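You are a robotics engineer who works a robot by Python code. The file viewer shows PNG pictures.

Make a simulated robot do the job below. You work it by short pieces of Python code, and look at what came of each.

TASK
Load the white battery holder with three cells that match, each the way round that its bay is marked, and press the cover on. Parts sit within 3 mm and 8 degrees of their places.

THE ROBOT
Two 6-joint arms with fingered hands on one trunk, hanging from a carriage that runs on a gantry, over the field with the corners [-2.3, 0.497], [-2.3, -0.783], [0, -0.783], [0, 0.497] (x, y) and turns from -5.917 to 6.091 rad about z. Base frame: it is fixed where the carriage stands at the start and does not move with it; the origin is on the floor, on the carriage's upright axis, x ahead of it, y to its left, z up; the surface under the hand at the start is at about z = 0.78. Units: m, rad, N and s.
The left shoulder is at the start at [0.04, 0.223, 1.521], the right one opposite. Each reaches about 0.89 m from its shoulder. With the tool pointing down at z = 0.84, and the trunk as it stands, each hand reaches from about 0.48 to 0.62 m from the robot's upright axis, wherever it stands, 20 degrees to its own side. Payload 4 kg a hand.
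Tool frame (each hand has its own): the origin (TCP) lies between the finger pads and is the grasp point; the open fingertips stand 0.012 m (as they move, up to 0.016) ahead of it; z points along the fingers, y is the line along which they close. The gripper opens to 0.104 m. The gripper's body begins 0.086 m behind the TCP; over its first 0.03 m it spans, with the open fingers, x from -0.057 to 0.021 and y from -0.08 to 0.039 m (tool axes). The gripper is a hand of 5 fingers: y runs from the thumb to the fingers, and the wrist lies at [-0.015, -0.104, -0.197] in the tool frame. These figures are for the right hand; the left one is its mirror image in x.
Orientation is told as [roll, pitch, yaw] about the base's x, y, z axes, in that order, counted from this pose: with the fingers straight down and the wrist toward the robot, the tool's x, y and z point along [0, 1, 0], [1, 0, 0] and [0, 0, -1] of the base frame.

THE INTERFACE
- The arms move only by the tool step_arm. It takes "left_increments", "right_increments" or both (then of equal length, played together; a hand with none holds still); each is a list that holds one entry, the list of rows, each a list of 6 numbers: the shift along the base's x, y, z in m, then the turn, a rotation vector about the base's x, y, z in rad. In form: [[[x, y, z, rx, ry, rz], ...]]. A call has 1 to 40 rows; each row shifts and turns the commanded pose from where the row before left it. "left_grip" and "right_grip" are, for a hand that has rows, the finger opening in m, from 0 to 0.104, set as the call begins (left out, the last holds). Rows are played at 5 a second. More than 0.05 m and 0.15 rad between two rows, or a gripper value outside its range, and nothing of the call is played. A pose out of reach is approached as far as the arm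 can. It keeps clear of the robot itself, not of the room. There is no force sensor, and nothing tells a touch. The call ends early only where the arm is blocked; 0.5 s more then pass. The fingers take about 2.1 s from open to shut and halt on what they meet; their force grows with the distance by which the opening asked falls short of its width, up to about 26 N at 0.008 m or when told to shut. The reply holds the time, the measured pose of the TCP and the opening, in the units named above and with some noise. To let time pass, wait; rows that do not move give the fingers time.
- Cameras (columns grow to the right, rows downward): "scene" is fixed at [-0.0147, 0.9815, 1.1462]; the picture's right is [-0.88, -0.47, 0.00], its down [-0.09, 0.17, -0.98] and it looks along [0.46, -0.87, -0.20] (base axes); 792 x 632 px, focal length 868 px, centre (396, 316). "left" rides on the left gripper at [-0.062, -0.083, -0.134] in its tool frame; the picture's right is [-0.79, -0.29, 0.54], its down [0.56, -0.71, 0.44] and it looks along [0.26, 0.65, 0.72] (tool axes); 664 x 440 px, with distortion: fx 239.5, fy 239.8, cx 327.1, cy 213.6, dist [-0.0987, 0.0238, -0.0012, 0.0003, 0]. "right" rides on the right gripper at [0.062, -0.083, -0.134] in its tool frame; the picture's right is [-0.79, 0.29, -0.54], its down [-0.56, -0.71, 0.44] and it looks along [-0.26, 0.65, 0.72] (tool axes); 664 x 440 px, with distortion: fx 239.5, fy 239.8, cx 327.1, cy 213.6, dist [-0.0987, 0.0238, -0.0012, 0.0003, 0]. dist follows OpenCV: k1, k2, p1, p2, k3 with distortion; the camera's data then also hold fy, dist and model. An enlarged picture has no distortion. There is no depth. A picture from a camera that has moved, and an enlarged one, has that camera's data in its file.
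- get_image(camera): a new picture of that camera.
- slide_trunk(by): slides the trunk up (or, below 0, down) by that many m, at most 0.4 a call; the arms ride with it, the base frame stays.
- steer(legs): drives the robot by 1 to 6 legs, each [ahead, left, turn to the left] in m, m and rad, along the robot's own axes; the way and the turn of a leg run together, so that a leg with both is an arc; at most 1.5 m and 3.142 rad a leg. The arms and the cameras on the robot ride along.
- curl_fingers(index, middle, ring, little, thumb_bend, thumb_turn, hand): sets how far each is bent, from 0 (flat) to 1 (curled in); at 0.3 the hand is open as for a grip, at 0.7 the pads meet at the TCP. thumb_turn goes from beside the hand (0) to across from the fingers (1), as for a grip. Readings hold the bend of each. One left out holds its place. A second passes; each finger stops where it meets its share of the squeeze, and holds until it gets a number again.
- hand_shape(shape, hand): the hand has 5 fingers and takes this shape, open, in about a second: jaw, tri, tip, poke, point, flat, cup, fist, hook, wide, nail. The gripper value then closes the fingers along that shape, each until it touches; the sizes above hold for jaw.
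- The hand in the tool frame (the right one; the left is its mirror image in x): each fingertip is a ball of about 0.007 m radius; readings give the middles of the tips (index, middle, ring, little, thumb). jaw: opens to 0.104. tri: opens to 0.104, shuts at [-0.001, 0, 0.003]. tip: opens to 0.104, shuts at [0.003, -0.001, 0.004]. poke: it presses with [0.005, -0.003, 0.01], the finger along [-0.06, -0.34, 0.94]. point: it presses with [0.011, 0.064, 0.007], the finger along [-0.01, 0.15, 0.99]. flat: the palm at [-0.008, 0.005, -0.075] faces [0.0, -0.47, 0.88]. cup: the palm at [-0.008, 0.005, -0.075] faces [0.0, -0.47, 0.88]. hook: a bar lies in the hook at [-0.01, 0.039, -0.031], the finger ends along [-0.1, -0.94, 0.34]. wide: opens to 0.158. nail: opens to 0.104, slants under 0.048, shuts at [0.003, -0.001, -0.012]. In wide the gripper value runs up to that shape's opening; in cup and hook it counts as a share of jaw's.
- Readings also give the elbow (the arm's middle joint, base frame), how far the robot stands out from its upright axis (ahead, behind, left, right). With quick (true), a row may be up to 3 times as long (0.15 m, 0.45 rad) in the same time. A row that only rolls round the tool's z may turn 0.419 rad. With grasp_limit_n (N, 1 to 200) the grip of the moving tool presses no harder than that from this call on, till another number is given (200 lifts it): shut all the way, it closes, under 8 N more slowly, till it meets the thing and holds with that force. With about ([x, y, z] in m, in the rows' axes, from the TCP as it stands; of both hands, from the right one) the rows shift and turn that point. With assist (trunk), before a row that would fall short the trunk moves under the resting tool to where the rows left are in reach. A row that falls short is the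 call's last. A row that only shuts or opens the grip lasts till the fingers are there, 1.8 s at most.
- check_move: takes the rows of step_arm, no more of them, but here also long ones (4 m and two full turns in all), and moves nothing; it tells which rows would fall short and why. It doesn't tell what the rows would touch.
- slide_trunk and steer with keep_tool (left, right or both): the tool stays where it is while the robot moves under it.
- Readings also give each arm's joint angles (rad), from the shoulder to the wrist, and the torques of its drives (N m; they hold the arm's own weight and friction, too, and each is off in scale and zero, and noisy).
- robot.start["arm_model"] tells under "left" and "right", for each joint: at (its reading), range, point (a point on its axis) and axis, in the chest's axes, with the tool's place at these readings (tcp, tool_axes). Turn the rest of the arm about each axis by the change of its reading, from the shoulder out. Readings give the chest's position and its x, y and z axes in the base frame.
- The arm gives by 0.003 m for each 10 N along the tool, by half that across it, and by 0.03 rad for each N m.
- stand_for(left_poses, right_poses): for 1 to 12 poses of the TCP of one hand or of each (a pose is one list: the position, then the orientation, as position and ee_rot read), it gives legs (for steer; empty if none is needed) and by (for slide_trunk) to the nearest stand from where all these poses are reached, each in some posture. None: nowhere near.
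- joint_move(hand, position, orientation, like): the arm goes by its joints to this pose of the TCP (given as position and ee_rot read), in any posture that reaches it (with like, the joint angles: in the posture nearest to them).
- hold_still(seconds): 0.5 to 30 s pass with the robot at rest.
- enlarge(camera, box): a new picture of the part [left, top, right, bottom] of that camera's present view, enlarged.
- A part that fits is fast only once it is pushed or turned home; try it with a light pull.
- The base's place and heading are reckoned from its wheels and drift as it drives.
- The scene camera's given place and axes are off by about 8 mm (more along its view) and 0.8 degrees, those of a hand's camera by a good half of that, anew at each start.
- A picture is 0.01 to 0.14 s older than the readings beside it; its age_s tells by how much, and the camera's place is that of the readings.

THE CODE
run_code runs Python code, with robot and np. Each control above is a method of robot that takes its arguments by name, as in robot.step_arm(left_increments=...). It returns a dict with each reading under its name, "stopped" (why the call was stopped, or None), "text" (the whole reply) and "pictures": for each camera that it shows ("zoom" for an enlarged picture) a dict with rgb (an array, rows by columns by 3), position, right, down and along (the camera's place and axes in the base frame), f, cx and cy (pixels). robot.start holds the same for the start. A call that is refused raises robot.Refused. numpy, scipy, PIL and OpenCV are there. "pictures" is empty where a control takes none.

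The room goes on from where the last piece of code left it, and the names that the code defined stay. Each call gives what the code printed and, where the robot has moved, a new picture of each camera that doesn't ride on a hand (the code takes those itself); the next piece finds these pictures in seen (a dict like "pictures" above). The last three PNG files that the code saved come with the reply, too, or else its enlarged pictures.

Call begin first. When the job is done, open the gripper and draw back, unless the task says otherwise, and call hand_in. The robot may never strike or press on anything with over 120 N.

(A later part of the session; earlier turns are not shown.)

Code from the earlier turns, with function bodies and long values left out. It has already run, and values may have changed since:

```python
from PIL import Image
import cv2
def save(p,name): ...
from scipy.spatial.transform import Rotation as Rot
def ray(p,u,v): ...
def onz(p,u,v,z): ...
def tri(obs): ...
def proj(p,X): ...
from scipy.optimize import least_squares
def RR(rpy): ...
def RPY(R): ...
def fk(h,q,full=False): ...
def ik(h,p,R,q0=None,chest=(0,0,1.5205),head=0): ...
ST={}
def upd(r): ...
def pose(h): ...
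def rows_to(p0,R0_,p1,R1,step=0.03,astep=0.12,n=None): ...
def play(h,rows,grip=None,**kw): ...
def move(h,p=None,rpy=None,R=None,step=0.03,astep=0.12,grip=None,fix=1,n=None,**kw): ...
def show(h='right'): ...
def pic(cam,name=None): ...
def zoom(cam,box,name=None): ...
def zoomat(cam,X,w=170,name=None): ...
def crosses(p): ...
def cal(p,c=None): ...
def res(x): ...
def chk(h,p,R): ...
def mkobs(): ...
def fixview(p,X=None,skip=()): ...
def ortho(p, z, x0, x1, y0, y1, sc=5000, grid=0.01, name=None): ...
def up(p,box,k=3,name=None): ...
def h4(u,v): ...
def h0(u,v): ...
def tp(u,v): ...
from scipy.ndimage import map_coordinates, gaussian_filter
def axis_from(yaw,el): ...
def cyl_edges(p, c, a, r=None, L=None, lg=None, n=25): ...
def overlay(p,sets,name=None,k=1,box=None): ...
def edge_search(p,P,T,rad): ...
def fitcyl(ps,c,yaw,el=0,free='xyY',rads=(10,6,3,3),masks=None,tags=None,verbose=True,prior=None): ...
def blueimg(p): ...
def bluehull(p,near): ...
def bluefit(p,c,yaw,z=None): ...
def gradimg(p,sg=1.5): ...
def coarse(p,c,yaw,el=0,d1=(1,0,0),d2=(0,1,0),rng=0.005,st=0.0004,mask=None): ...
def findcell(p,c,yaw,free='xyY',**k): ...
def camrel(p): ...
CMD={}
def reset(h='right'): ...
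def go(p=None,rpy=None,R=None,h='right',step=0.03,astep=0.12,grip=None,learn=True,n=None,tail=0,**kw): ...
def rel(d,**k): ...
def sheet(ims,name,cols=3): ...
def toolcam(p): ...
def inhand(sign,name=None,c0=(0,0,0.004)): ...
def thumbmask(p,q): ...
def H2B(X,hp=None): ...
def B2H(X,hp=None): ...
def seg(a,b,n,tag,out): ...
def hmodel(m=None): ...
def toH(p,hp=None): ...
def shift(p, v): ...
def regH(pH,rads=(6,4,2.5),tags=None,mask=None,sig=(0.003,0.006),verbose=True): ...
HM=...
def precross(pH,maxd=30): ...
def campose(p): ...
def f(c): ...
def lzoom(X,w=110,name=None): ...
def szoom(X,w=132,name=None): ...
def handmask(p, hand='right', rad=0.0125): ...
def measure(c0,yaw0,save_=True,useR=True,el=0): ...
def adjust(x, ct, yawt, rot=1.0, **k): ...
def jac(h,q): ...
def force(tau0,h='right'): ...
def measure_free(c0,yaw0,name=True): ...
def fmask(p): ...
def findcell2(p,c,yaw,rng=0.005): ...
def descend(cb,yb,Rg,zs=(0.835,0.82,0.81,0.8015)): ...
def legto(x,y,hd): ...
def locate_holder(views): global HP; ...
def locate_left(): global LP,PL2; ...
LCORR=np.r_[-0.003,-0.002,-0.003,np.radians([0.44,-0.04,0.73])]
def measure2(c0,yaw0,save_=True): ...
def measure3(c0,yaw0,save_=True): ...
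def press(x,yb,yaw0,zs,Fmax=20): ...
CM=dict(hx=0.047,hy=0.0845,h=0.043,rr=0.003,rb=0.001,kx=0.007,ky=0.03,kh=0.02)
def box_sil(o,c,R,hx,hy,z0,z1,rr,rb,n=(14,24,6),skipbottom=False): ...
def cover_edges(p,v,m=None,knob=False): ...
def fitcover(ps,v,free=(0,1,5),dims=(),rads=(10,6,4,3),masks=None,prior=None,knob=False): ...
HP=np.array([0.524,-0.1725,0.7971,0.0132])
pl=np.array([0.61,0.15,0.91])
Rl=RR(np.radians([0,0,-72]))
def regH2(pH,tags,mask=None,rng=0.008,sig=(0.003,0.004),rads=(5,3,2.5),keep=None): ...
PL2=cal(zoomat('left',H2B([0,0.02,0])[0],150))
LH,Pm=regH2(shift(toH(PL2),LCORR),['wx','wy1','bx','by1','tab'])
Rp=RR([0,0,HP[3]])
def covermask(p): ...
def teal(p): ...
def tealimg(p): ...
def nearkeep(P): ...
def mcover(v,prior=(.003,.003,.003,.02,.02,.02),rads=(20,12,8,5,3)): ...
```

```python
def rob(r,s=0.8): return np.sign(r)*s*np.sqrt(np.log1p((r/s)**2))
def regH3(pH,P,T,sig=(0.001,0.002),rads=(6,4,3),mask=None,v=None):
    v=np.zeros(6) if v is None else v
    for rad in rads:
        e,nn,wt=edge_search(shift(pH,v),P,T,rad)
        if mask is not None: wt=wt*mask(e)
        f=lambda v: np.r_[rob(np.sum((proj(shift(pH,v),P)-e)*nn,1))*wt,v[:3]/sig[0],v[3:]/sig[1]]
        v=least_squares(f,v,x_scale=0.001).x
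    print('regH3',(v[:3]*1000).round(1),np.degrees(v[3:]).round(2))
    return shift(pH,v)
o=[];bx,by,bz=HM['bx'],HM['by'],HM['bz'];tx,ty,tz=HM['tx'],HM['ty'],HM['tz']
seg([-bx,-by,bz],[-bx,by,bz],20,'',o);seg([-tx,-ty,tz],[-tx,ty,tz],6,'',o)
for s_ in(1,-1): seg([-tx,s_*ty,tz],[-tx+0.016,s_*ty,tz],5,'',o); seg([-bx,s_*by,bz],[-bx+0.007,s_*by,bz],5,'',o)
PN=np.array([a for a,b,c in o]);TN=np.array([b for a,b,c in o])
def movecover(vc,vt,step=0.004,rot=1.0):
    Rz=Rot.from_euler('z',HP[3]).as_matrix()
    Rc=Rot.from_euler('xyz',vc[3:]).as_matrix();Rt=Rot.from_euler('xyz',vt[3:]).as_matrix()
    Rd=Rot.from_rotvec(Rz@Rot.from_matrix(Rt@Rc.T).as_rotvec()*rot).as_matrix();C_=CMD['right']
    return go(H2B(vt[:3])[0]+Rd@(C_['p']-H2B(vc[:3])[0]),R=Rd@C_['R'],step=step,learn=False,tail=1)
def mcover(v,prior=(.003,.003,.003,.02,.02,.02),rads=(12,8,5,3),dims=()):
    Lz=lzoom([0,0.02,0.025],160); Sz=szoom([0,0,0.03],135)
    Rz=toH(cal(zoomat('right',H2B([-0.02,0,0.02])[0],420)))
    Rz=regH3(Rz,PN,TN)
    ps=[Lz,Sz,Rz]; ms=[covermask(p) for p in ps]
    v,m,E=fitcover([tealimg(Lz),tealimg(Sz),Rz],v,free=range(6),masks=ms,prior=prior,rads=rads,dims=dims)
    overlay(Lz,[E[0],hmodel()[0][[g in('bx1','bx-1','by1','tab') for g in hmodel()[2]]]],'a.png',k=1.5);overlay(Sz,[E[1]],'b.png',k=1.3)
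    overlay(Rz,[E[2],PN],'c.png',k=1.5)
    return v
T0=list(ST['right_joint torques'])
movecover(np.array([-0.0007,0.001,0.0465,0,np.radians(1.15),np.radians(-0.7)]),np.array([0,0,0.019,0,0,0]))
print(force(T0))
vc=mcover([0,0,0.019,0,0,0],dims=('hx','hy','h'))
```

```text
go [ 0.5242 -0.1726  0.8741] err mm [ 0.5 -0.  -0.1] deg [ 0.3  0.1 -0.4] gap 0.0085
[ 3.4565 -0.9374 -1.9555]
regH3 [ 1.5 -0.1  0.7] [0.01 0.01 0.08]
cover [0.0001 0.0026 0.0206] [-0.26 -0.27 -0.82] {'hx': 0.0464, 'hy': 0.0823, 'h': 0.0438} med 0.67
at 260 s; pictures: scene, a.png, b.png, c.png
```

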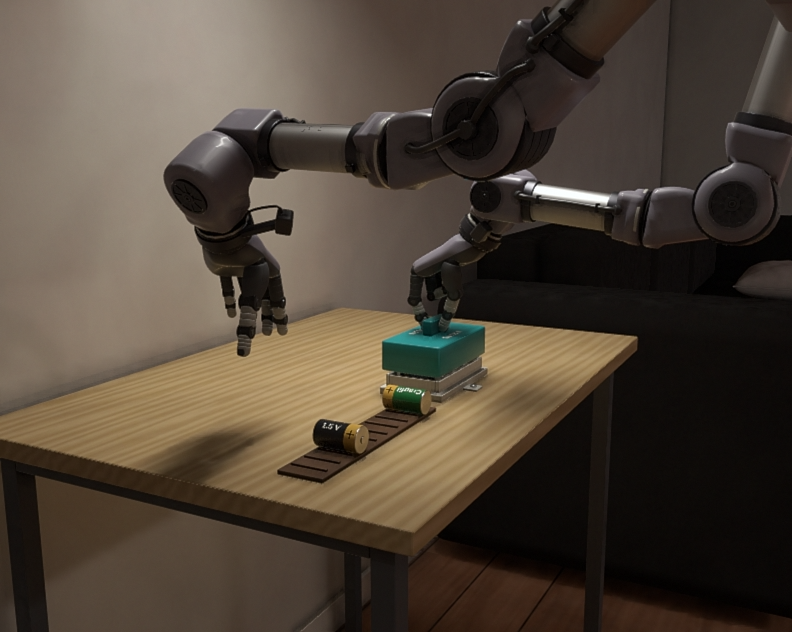

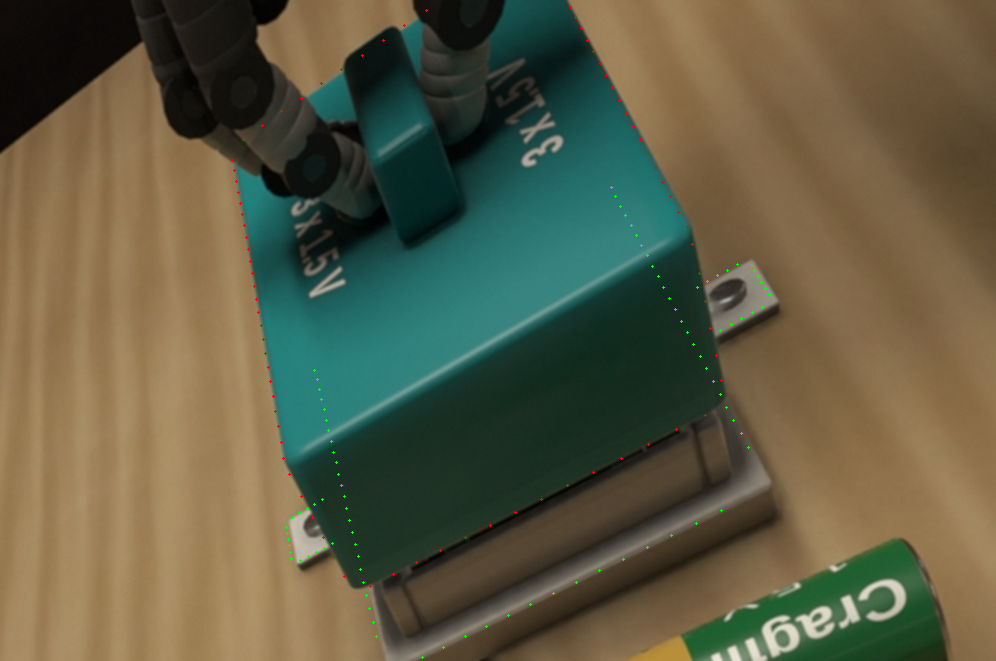

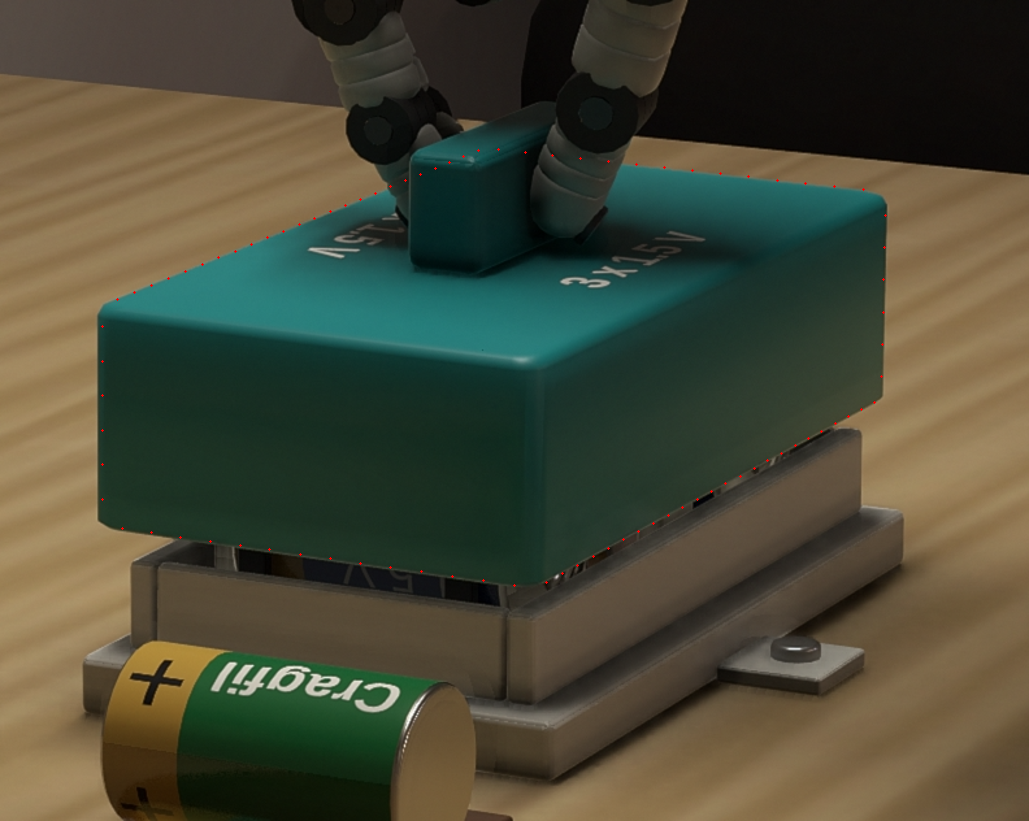

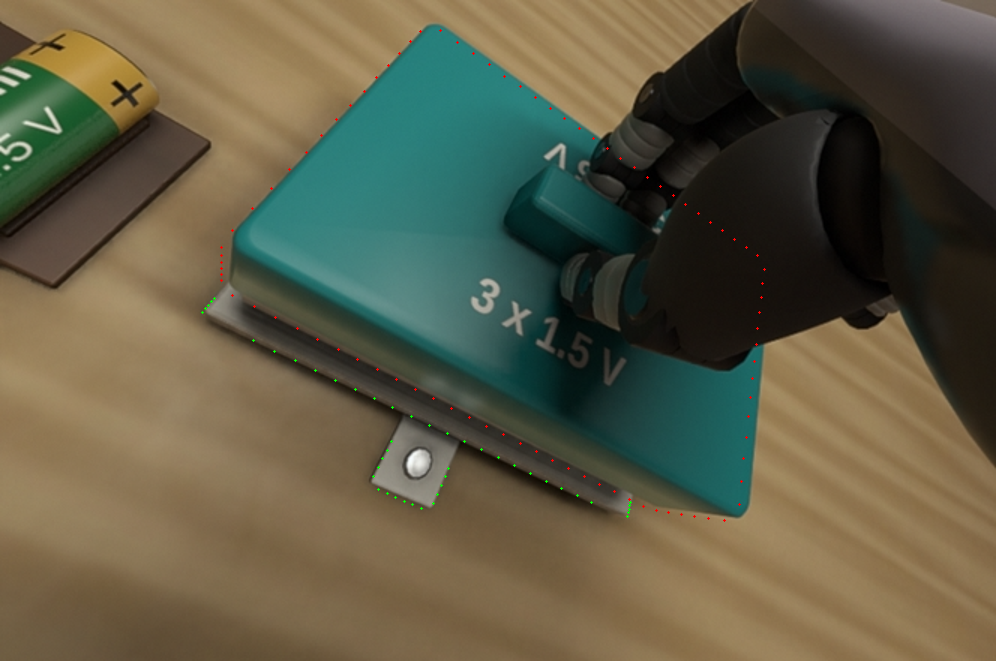

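```python
Rw=toH(cal(zoomat('right',H2B([-0.04,0,0.0])[0],300))); RwH=regH3(Rw,PN,TN); RP=campose(RwH); print(RP['position'])
def rzoom(X,w=110):
    full=dict(f=239.5,cx=327.1,cy=213.6,fy=239.8,dist=[-0.0987,0.0238,-0.0012,0.0003,0]);full.update(RP)
    u,v=proj(full,X)[0];h=w*440/664
    l=np.clip(u-w/2,0,664-w);t=np.clip(v-h/2,0,440-h)
    q=zoom('right',[l,t,l+w,t+h]);q.update(RP);return q
Ra=rzoom([-0.046,0.07,0.015]);Rb=rzoom([-0.046,-0.06,0.015])
def bright(p,g=0.6):
    q=dict(p);q['rgb']=(255*(p['rgb']/255.)**g).astype(np.uint8);return q
def stack(ims,name):
    I=Image.new('RGB',(max(i.size[0] for i in ims),sum(i.size[1]+6 for i in ims)));y=0
    for i in ims: I.paste(i,(0,y));y+=i.size[1]+6
    I.save(name)
stack([ortho(bright(Ra),z,-0.055,-0.035,0.045,0.095,sc=20000,grid=0.002) for z in (0.020,-0.0058)],'a.png')
stack([ortho(bright(Rb),z,-0.055,-0.035,-0.095,-0.045,sc=20000,grid=0.002) for z in (0.020,-0.0058)],'b.png')
sheet([Image.fromarray(Ra['rgb']),Image.fromarray(Rb['rgb'])],'c.png',2)
```

```text
regH3 [ 1.6 -0.2  0.6] [0.02 0.02 0.11]
[-0.0771  0.0603  0.2061]
at 260 s; pictures: a.png, b.png, c.png
```

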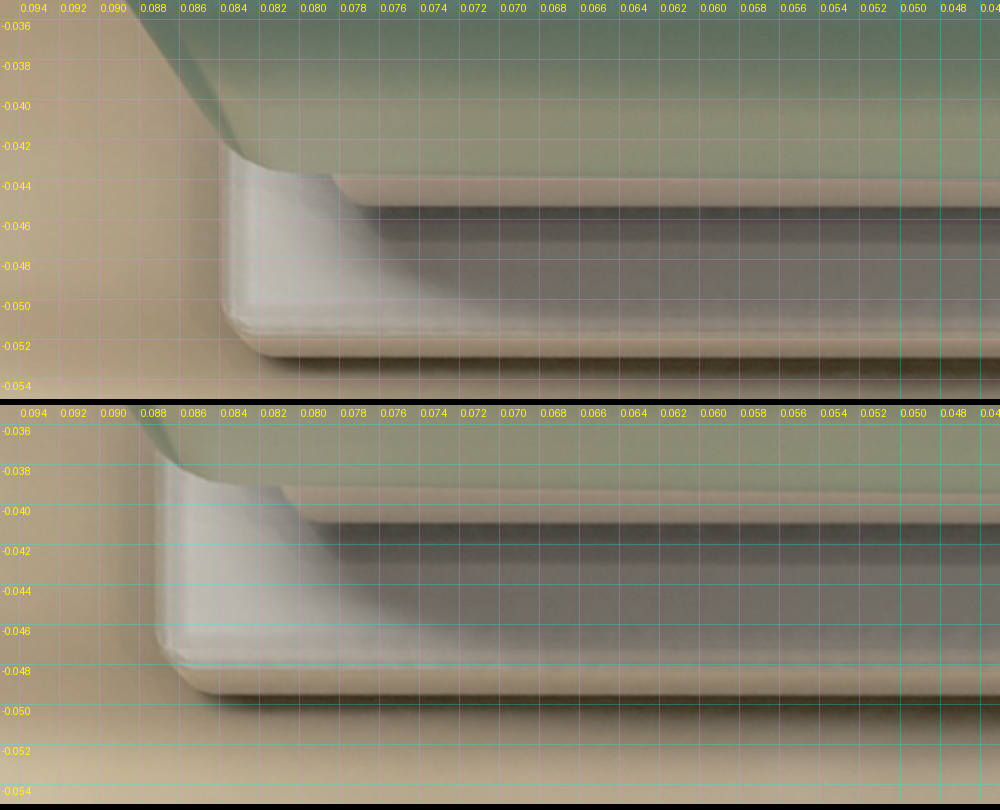

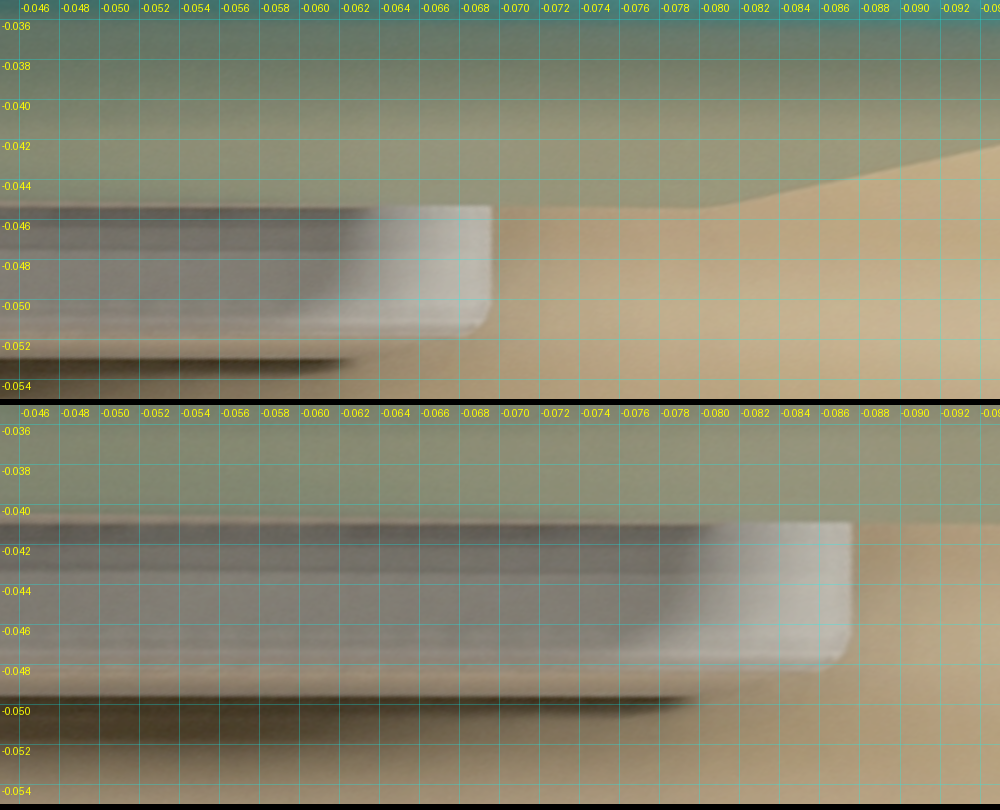

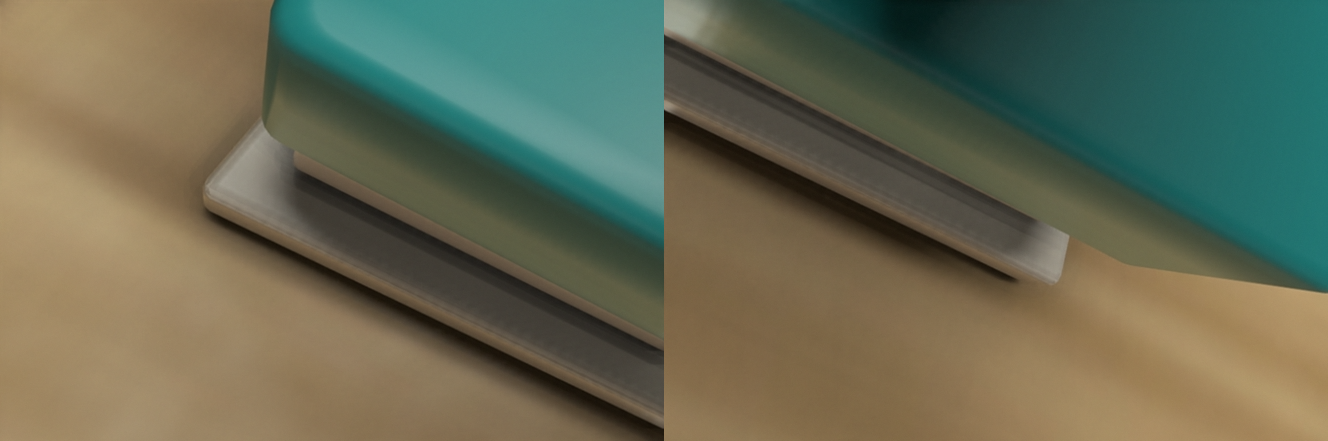

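```python
CM.update(hx=0.0467,hy=0.0843)
movecover(np.array([0.0008,0.0003,0.0203,0,0,np.radians(-0.65)]),np.array([0,0,0.0165,0,0,0]))
T0=list(ST['right_joint torques'])
def corners(zb):
    global RP
    Rw=toH(cal(zoomat('right',H2B([-0.04,0,0.0])[0],300))); RwH=regH3(Rw,PN,TN); RP=campose(RwH); print(RP['position'])
    Ra=rzoom([-0.046,0.07,0.012]);Rb=rzoom([-0.046,-0.06,0.012])
    stack([ortho(bright(Ra),z,-0.053,-0.038,0.045,0.095,sc=20000,grid=0.002) for z in (zb,-0.0058)]+[ortho(bright(Rb),z,-0.053,-0.038,-0.095,-0.045,sc=20000,grid=0.002) for z in (zb,-0.0058)],'a.png')
    Lz=lzoom([0,0.08,0.012],110); Sz=szoom([0,0,0.025],120)
    Image.fromarray(bright(Lz,0.7)['rgb']).resize((996,661),Image.BICUBIC).save('b.png'); Image.fromarray(Sz['rgb']).resize((1030,822),Image.BICUBIC).save('c.png')
corners(0.0165)
```

```text
go [ 0.5234 -0.1729  0.8703] err mm [-0.1  0.2  1.2] deg [0.1 0.3 0.1] gap 0.0085
regH3 [1.8 0.9 1.4] [0.02 0.02 0.07]
[-0.0795  0.0586  0.202 ]
at 260 s; pictures: scene, a.png, b.png, c.png
```

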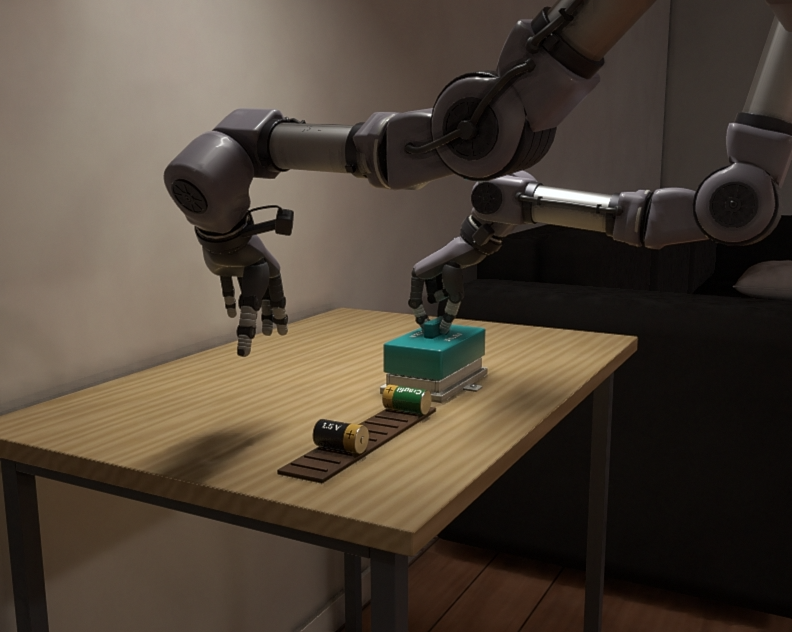

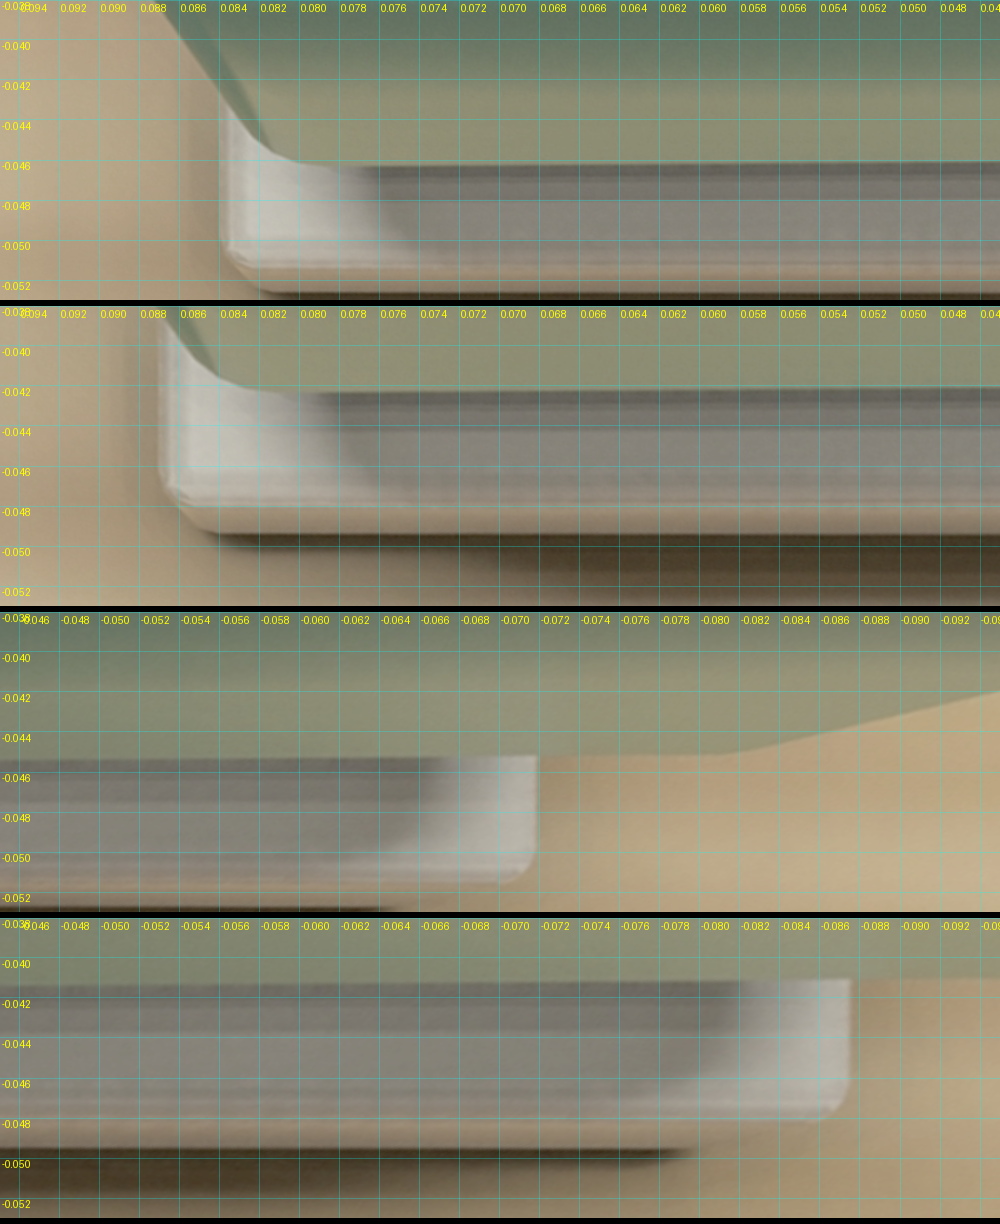

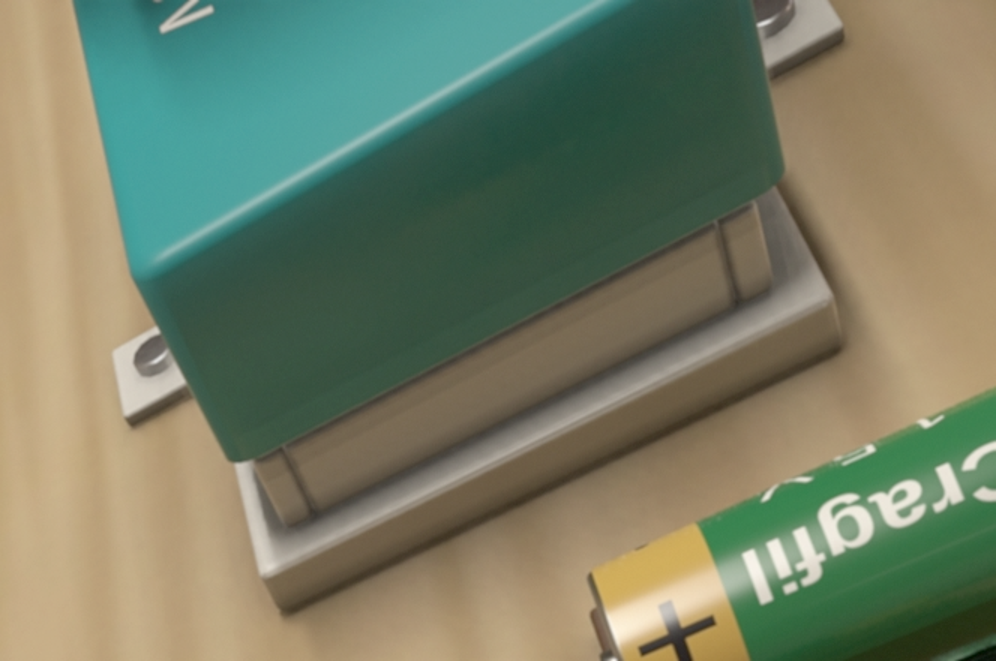

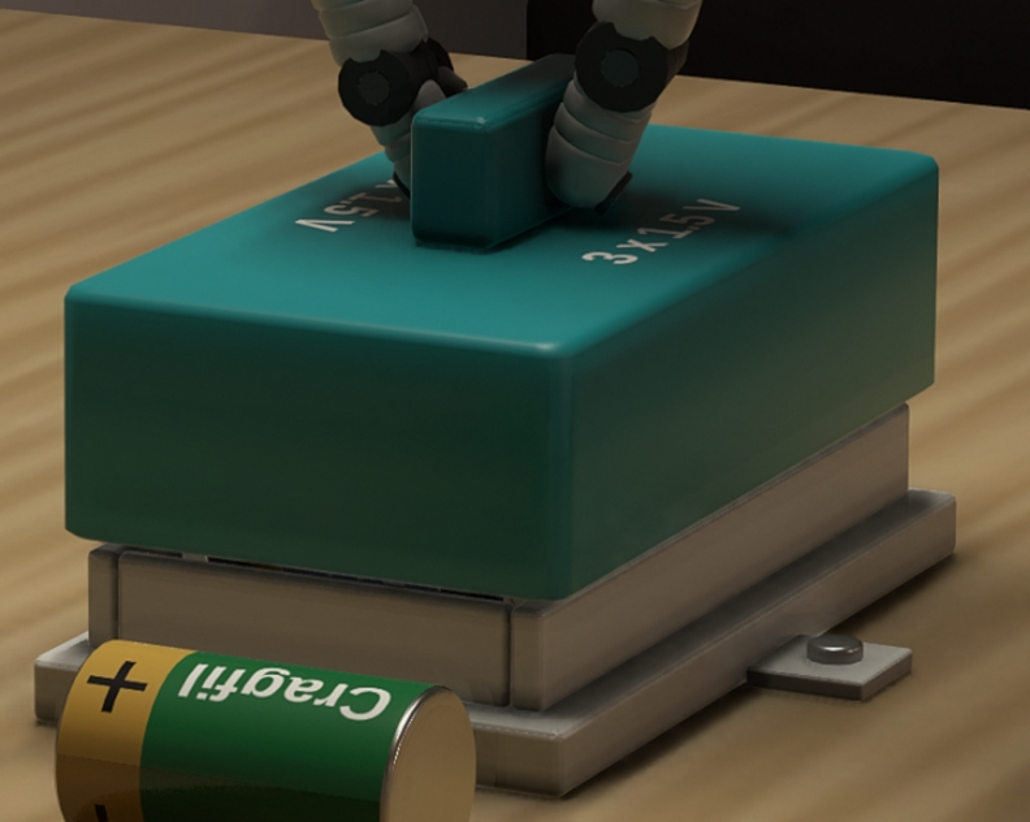

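```python
movecover(np.array([-0.0003,-0.0005,0.0165,0,0,np.radians(0.25)]),np.array([0,0,0.0155,0,0,0]))
T0=list(ST['right_joint torques'])
def mcover2(v,save_=True):
    Lz=lzoom([0,0.02,0.02],160); Sz=szoom([0,0,0.02],125)
    ps=[Lz,Sz]; ms=[covermask(p) for p in ps]
    v,m,E=fitcover([tealimg(Lz),tealimg(Sz)],v,free=range(6),masks=ms,prior=(.001,.0002,.003,.02,.02,.005),rads=(12,8,5,3))
    if save_: overlay(Lz,[E[0]],'a.png',k=1.5);overlay(Sz,[E[1]],'b.png',k=1.3)
    return v
vc=mcover2([0,0,0.0155,0,0,0])
for i in range(4):
    rel([0,0,-0.002],learn=False,tail=1); F=force(T0); print('F',F)
    vc=mcover2([0,0,vc[2]-0.0015,vc[3],vc[4],0])
    if np.linalg.norm(F)>7 or np.abs(vc[3:5]).max()>0.03: break
```

```text
go [ 0.5237 -0.1724  0.8693] err mm [-0.8  0.9 -0.7] deg [0.2 0.3 0.2] gap 0.0085
cover [-0.0012  0.0024  0.0152] [0.21 0.09 0.7 ] {} med 0.45
go [ 0.5237 -0.1724  0.8673] err mm [-0.3 -0.1  0.8] deg [0.2 0.3 0.2] gap 0.0085
F [ 0.2399  0.851  -0.5954]
cover [-0.0013  0.0025  0.0137] [0.21 0.09 0.68] {} med 0.46
go [ 0.5237 -0.1724  0.8653] err mm [-0.   0.7  1.9] deg [0.2 0.1 0.2] gap 0.0085
F [-0.1743  0.8182  0.2714]
cover [-0.0012  0.0027  0.0123] [ 0.15 -0.17  0.52] {} med 0.37
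go [ 0.5237 -0.1724  0.8633] err mm [-1.  -0.4  0.2] deg [0.2 0.3 0.2] gap 0.0085
F [-2.0262 -0.6696  0.8536]
cover [-0.0009  0.0028  0.0097] [-0.08  0.21  0.44] {} med 0.34
go [ 0.5237 -0.1724  0.8613] err mm [-0.   0.6  0.4] deg [0.2 0.3 0.2] gap 0.0085
F [-0.305   0.1712  0.6607]
cover [-0.0009  0.0027  0.0077] [-0.26  0.19  0.42] {} med 0.31
at 263 s; pictures: scene, a.png, b.png
```

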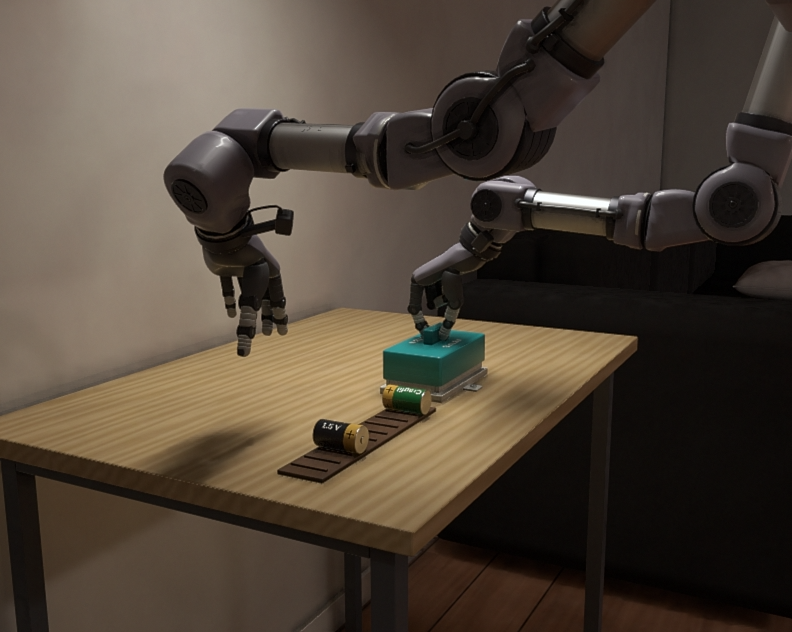

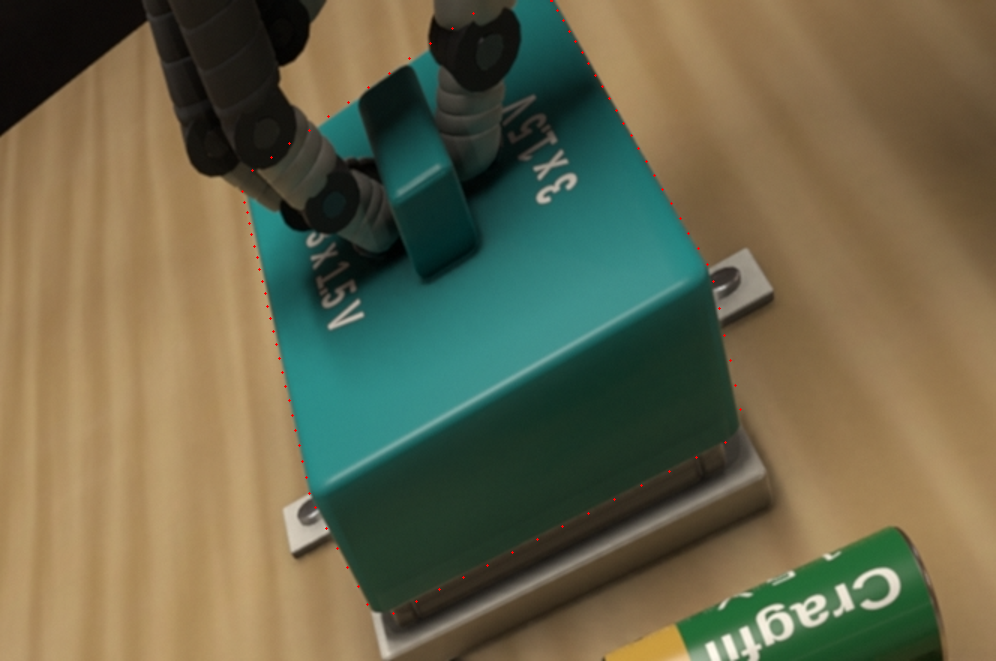

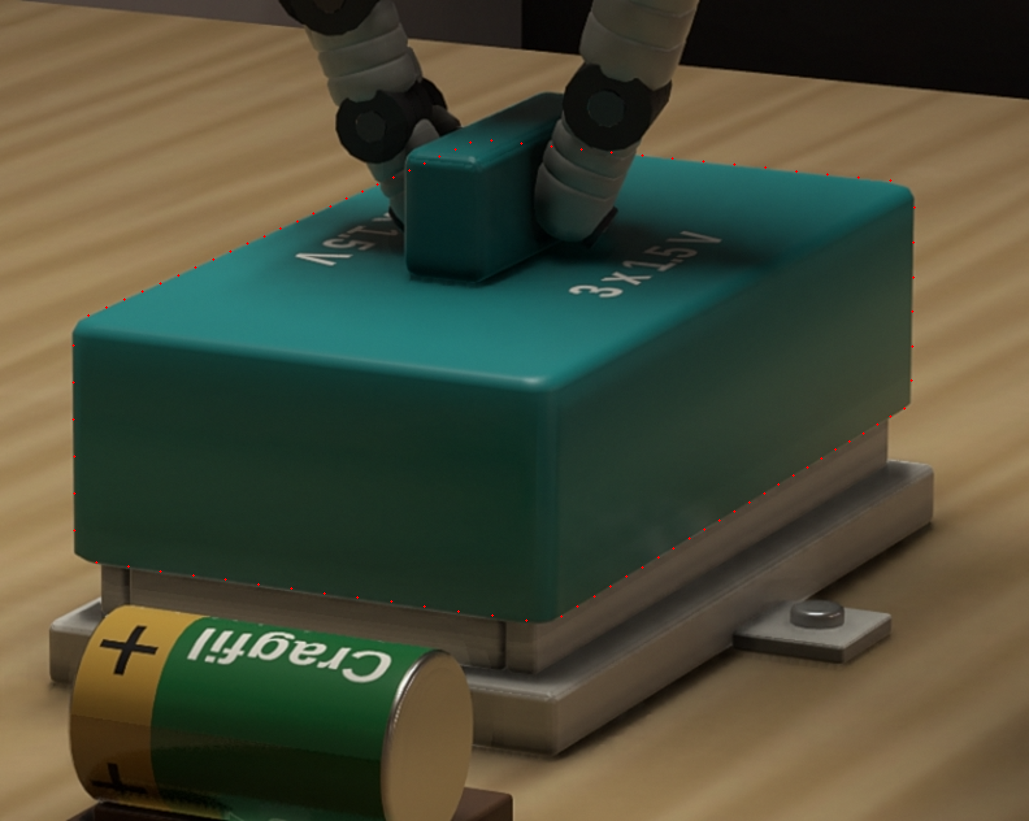

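```python
for i in range(10):
    rel([0,0,-0.002],learn=False,tail=1); F=force(T0); print('F',F,ST['right_fingertips'][:2],ST['right_fingertips'][4])
    vc=mcover2([0,0,max(vc[2]-0.0012,-0.006),vc[3],vc[4],0])
    if np.linalg.norm(F)>13 or np.abs(vc[3:5]).max()>0.03: break
```

```text
go [ 0.5237 -0.1724  0.8593] err mm [-1.2  1.4  1. ] deg [0.2 0.3 0.2] gap 0.0085
F [-1.0942  0.6138  0.9355] [[0.0068, 0.0131, 0.0039], [-0.0104, 0.0118, 0.0046]] [0.0001, -0.0129, 0.0028]
cover [-0.001   0.0026  0.0055] [-0.37  0.09  0.45] {} med 0.47
go [ 0.5237 -0.1724  0.8573] err mm [ 0.7 -0.3  0.5] deg [0.2 0.3 0.2] gap 0.0085
F [-2.3154  0.2529  0.952 ] [[0.0068, 0.0131, 0.0039], [-0.0104, 0.0118, 0.0046]] [0.0001, -0.0129, 0.0028]
cover [-0.001   0.0022  0.0034] [0.21 0.16 0.46] {} med 0.5
go [ 0.5237 -0.1724  0.8553] err mm [0.1 0.3 0.7] deg [0.2 0.1 0.2] gap 0.0085
F [-0.7567 -0.3088  1.1272] [[0.0068, 0.0131, 0.0039], [-0.0104, 0.0118, 0.0046]] [0.0001, -0.0129, 0.0028]
cover [-0.0011  0.0025  0.002 ] [-0.35 -0.18  0.36] {} med 0.3
go [ 0.5237 -0.1724  0.8533] err mm [-0.7  1.4  0.8] deg [0.2 0.1 0.2] gap 0.0085
F [-1.4879  0.2748  1.3549] [[0.0068, 0.0131, 0.0039], [-0.0104, 0.0118, 0.0046]] [0.0001, -0.0129, 0.0028]
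cover [-0.0013  0.0025 -0.0001] [-0.31 -0.03  0.32] {} med 0.31
go [ 0.5237 -0.1724  0.8513] err mm [0.1 1.  0.8] deg [0.1 0.1 0.2] gap 0.0085
F [-1.5517  0.7727  2.1132] [[0.0068, 0.0131, 0.0039], [-0.0104, 0.0118, 0.0046]] [0.0001, -0.0129, 0.0028]
cover [-0.0008  0.0023 -0.0016] [-0.51  0.22  0.31] {} med 0.44
go [ 0.5237 -0.1724  0.8493] err mm [0.2 2.5 2.3] deg [0.1 0.1 0.2] gap 0.0086
F [-1.4187  0.2461  1.4931] [[0.0068, 0.0131, 0.0039], [-0.0104, 0.0118, 0.0046]] [0.0001, -0.0129, 0.0028]
cover [-0.0011  0.0025 -0.0029] [0.05 0.32 0.36] {} med 0.49
go [ 0.5237 -0.1724  0.8473] err mm [1.  0.3 3.4] deg [0.2 0.  0.3] gap 0.0087
F [-1.7254 -1.6981  5.8788] [[0.0062, 0.0123, 0.0046], [-0.0104, 0.0118, 0.0046]] [0.0001, -0.0129, 0.0028]
cover [-0.0011  0.0023 -0.0032] [0.29 0.32 0.3 ] {} med 0.29
go [ 0.5237 -0.1724  0.8453] err mm [1.4 0.3 5.1] deg [ 0.1 -0.   0.1] gap 0.0088
F [-3.432  -1.1547  9.6653] [[0.0062, 0.0123, 0.0046], [-0.0104, 0.0118, 0.0046]] [0.0001, -0.0129, 0.0028]
cover [-0.0011  0.0023 -0.0032] [0.31 0.33 0.31] {} med 0.3
go [ 0.5237 -0.1724  0.8433] err mm [1.5 0.3 6.9] deg [-0.  -0.2  0.1] gap 0.0093
F [-1.9827  0.3792 10.2043] [[0.0062, 0.0123, 0.0046], [-0.0104, 0.0118, 0.0046]] [0.0001, -0.0129, 0.0028]
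cover [-0.0012  0.0025 -0.0031] [0.35 0.36 0.35] {} med 0.4
go [ 0.5237 -0.1724  0.8413] err mm [1.  0.5 8.3] deg [ 0.1 -0.1  0.1] gap 0.0094
F [-4.9509 -0.1635 14.5261] [[0.0067, 0.0102, 0.0046], [-0.0104, 0.0106, 0.0034]] [-0.0005, -0.0128, 0.0029]
cover [-0.0011  0.0023 -0.0032] [0.31 0.37 0.28] {} med 0.33
at 269 s; pictures: scene, a.png, b.png
```

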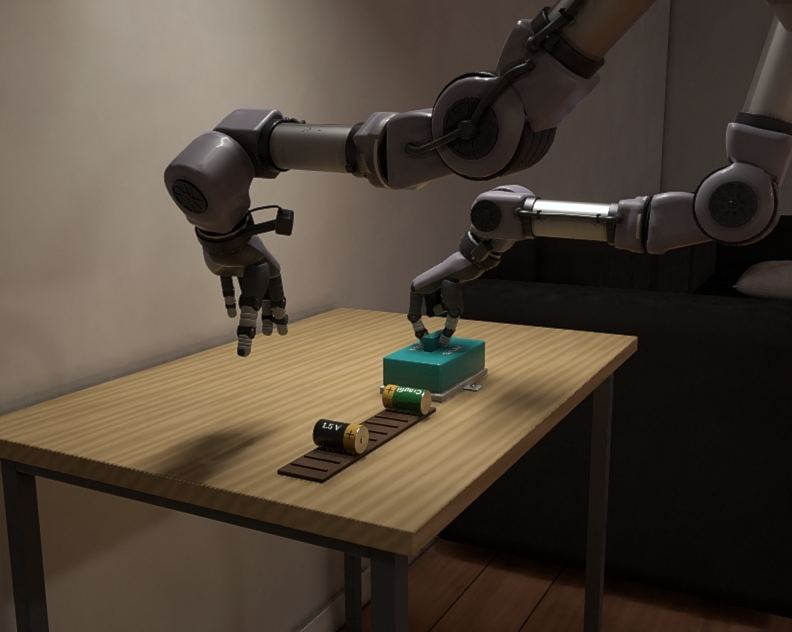

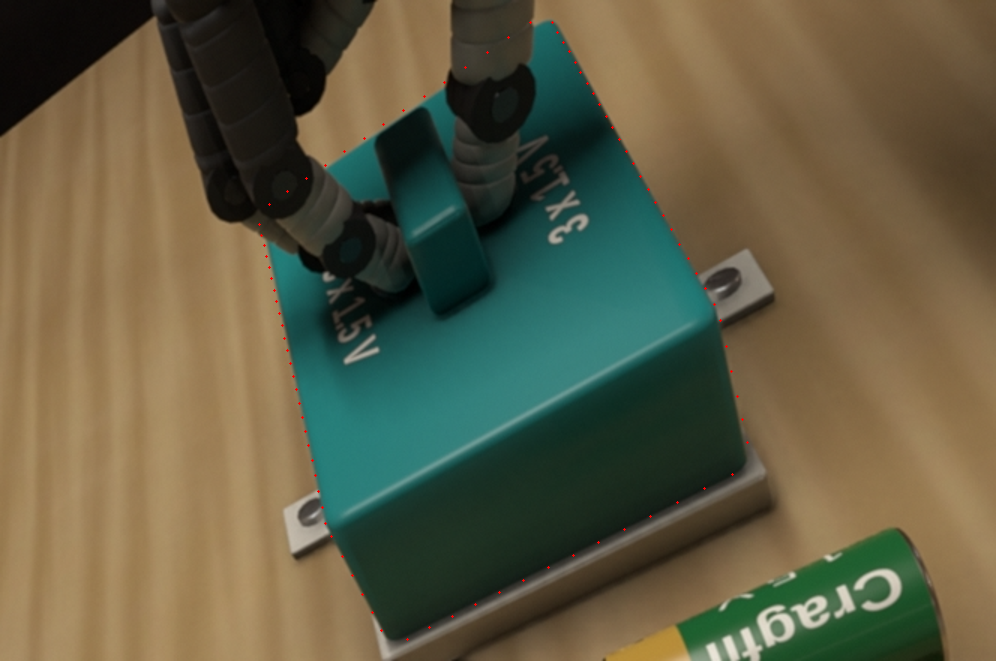

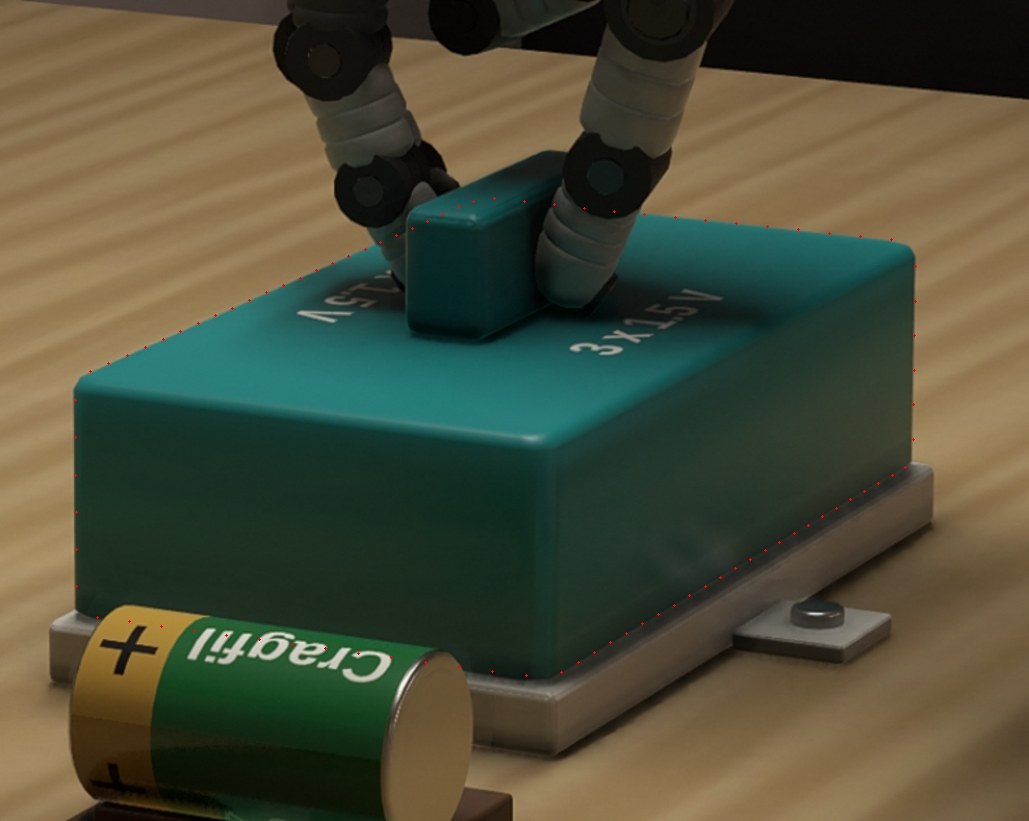

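```python
def rim(tag=''):
    S1=szoom([-0.047,0.075,-0.003],45);S2=szoom([-0.047,-0.075,-0.003],45);S3=szoom([0.047,0.08,-0.003],45);L1=lzoom([-0.035,0.085,-0.003],55)
    sheet([Image.fromarray(bright(p,0.6)['rgb']).resize((660,527)) for p in (S1,S2,S3)]+[Image.fromarray(bright(L1,0.6)['rgb'])],'a%s.png'%tag,2)
    return S1,S2,S3,L1
RIM0=rim()
```

```text
at 269 s; pictures: a.png
```

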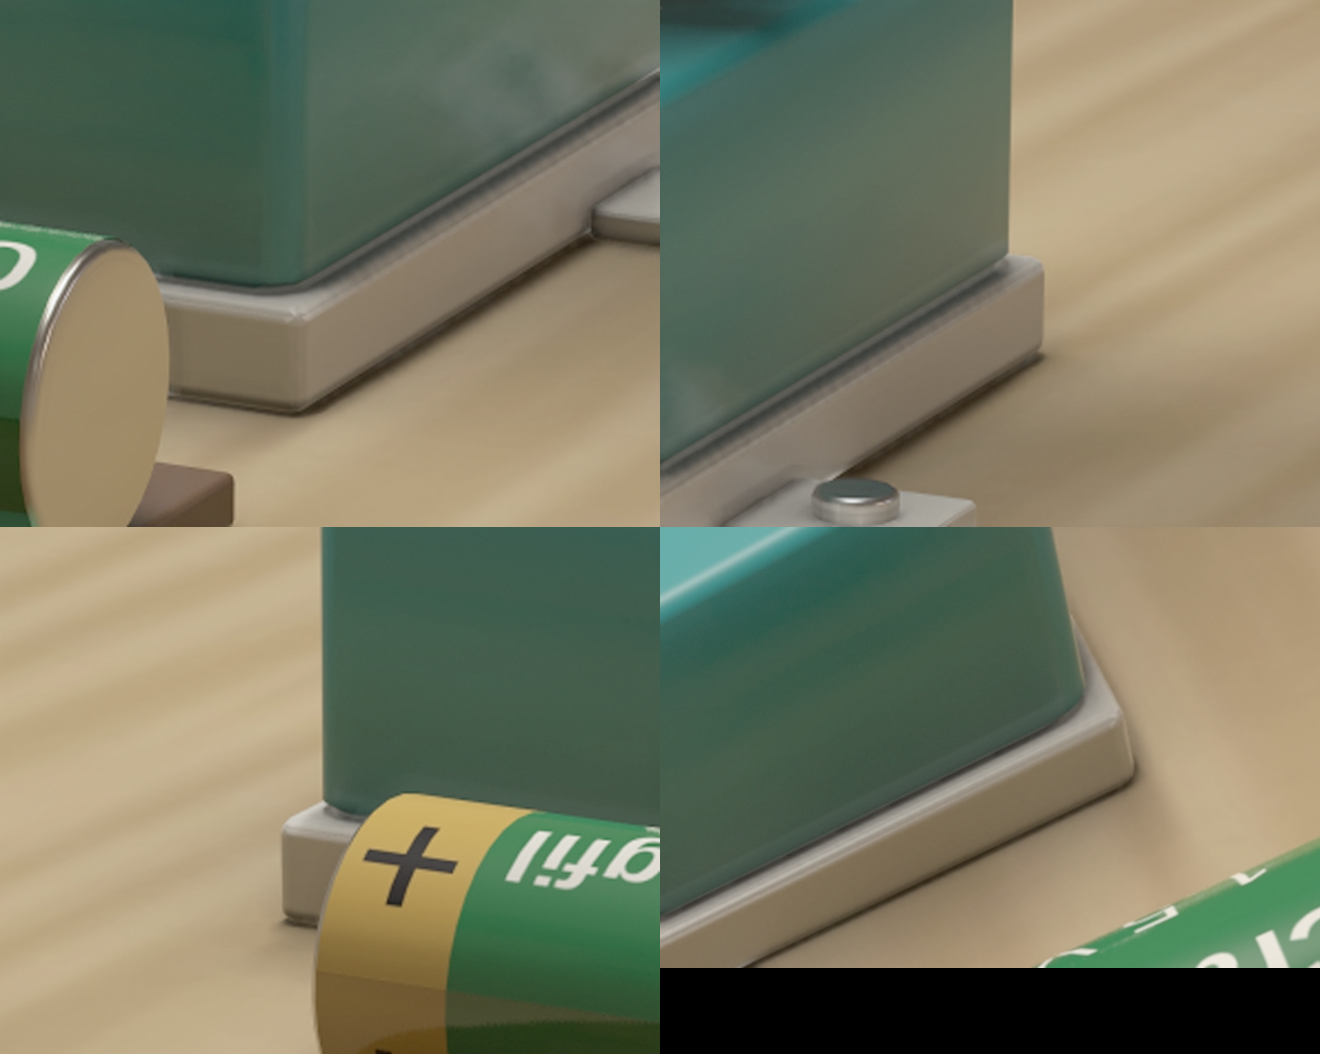

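```python
for i in range(8):
    rel([0,0,-0.002],learn=False,tail=1); F=force(T0); print('F',F,ST['right_fingertips'][:2],ST['right_fingertips'][4])
    vc=mcover2([0,0,vc[2],vc[3],vc[4],0],save_=(i==7))
    if np.linalg.norm(F)>31 or np.abs(vc[3:5]).max()>0.03: break
RIM1=rim(); Sz=szoom([0,0,0.04],125,'b.png')
```

```text
go [ 0.5237 -0.1724  0.8393] err mm [ 1.1  0.5 10. ] deg [ 0.1 -0.1  0.1] gap 0.0099
F [-9.4627  1.4045 21.2196] [[0.0067, 0.0102, 0.0046], [-0.0104, 0.0106, 0.0034]] [-0.0005, -0.0128, 0.0029]
cover [-0.0011  0.0023 -0.0032] [0.34 0.37 0.31] {} med 0.46
go [ 0.5237 -0.1724  0.8373] err mm [ 1.4  0.5 11.9] deg [ 0.2 -0.1  0.1] gap 0.0103
F [-9.219   1.9136 23.4912] [[0.0066, 0.0111, 0.0034], [-0.0104, 0.0106, 0.0034]] [-0.0005, -0.0128, 0.0029]
cover [-0.0011  0.0023 -0.0032] [0.35 0.38 0.33] {} med 0.3
go [ 0.5237 -0.1724  0.8353] err mm [ 3.2 -0.6 13.8] deg [ 0. -0.  0.] gap 0.0106
F [-12.1926   2.2378  28.7613] [[0.0066, 0.0111, 0.0034], [-0.0103, 0.0104, 0.0036]] [-0.0008, -0.0151, 0.0035]
cover [-0.001   0.0022 -0.0032] [0.33 0.34 0.36] {} med 0.33
at 270 s; pictures: scene, a.png, b.png
```

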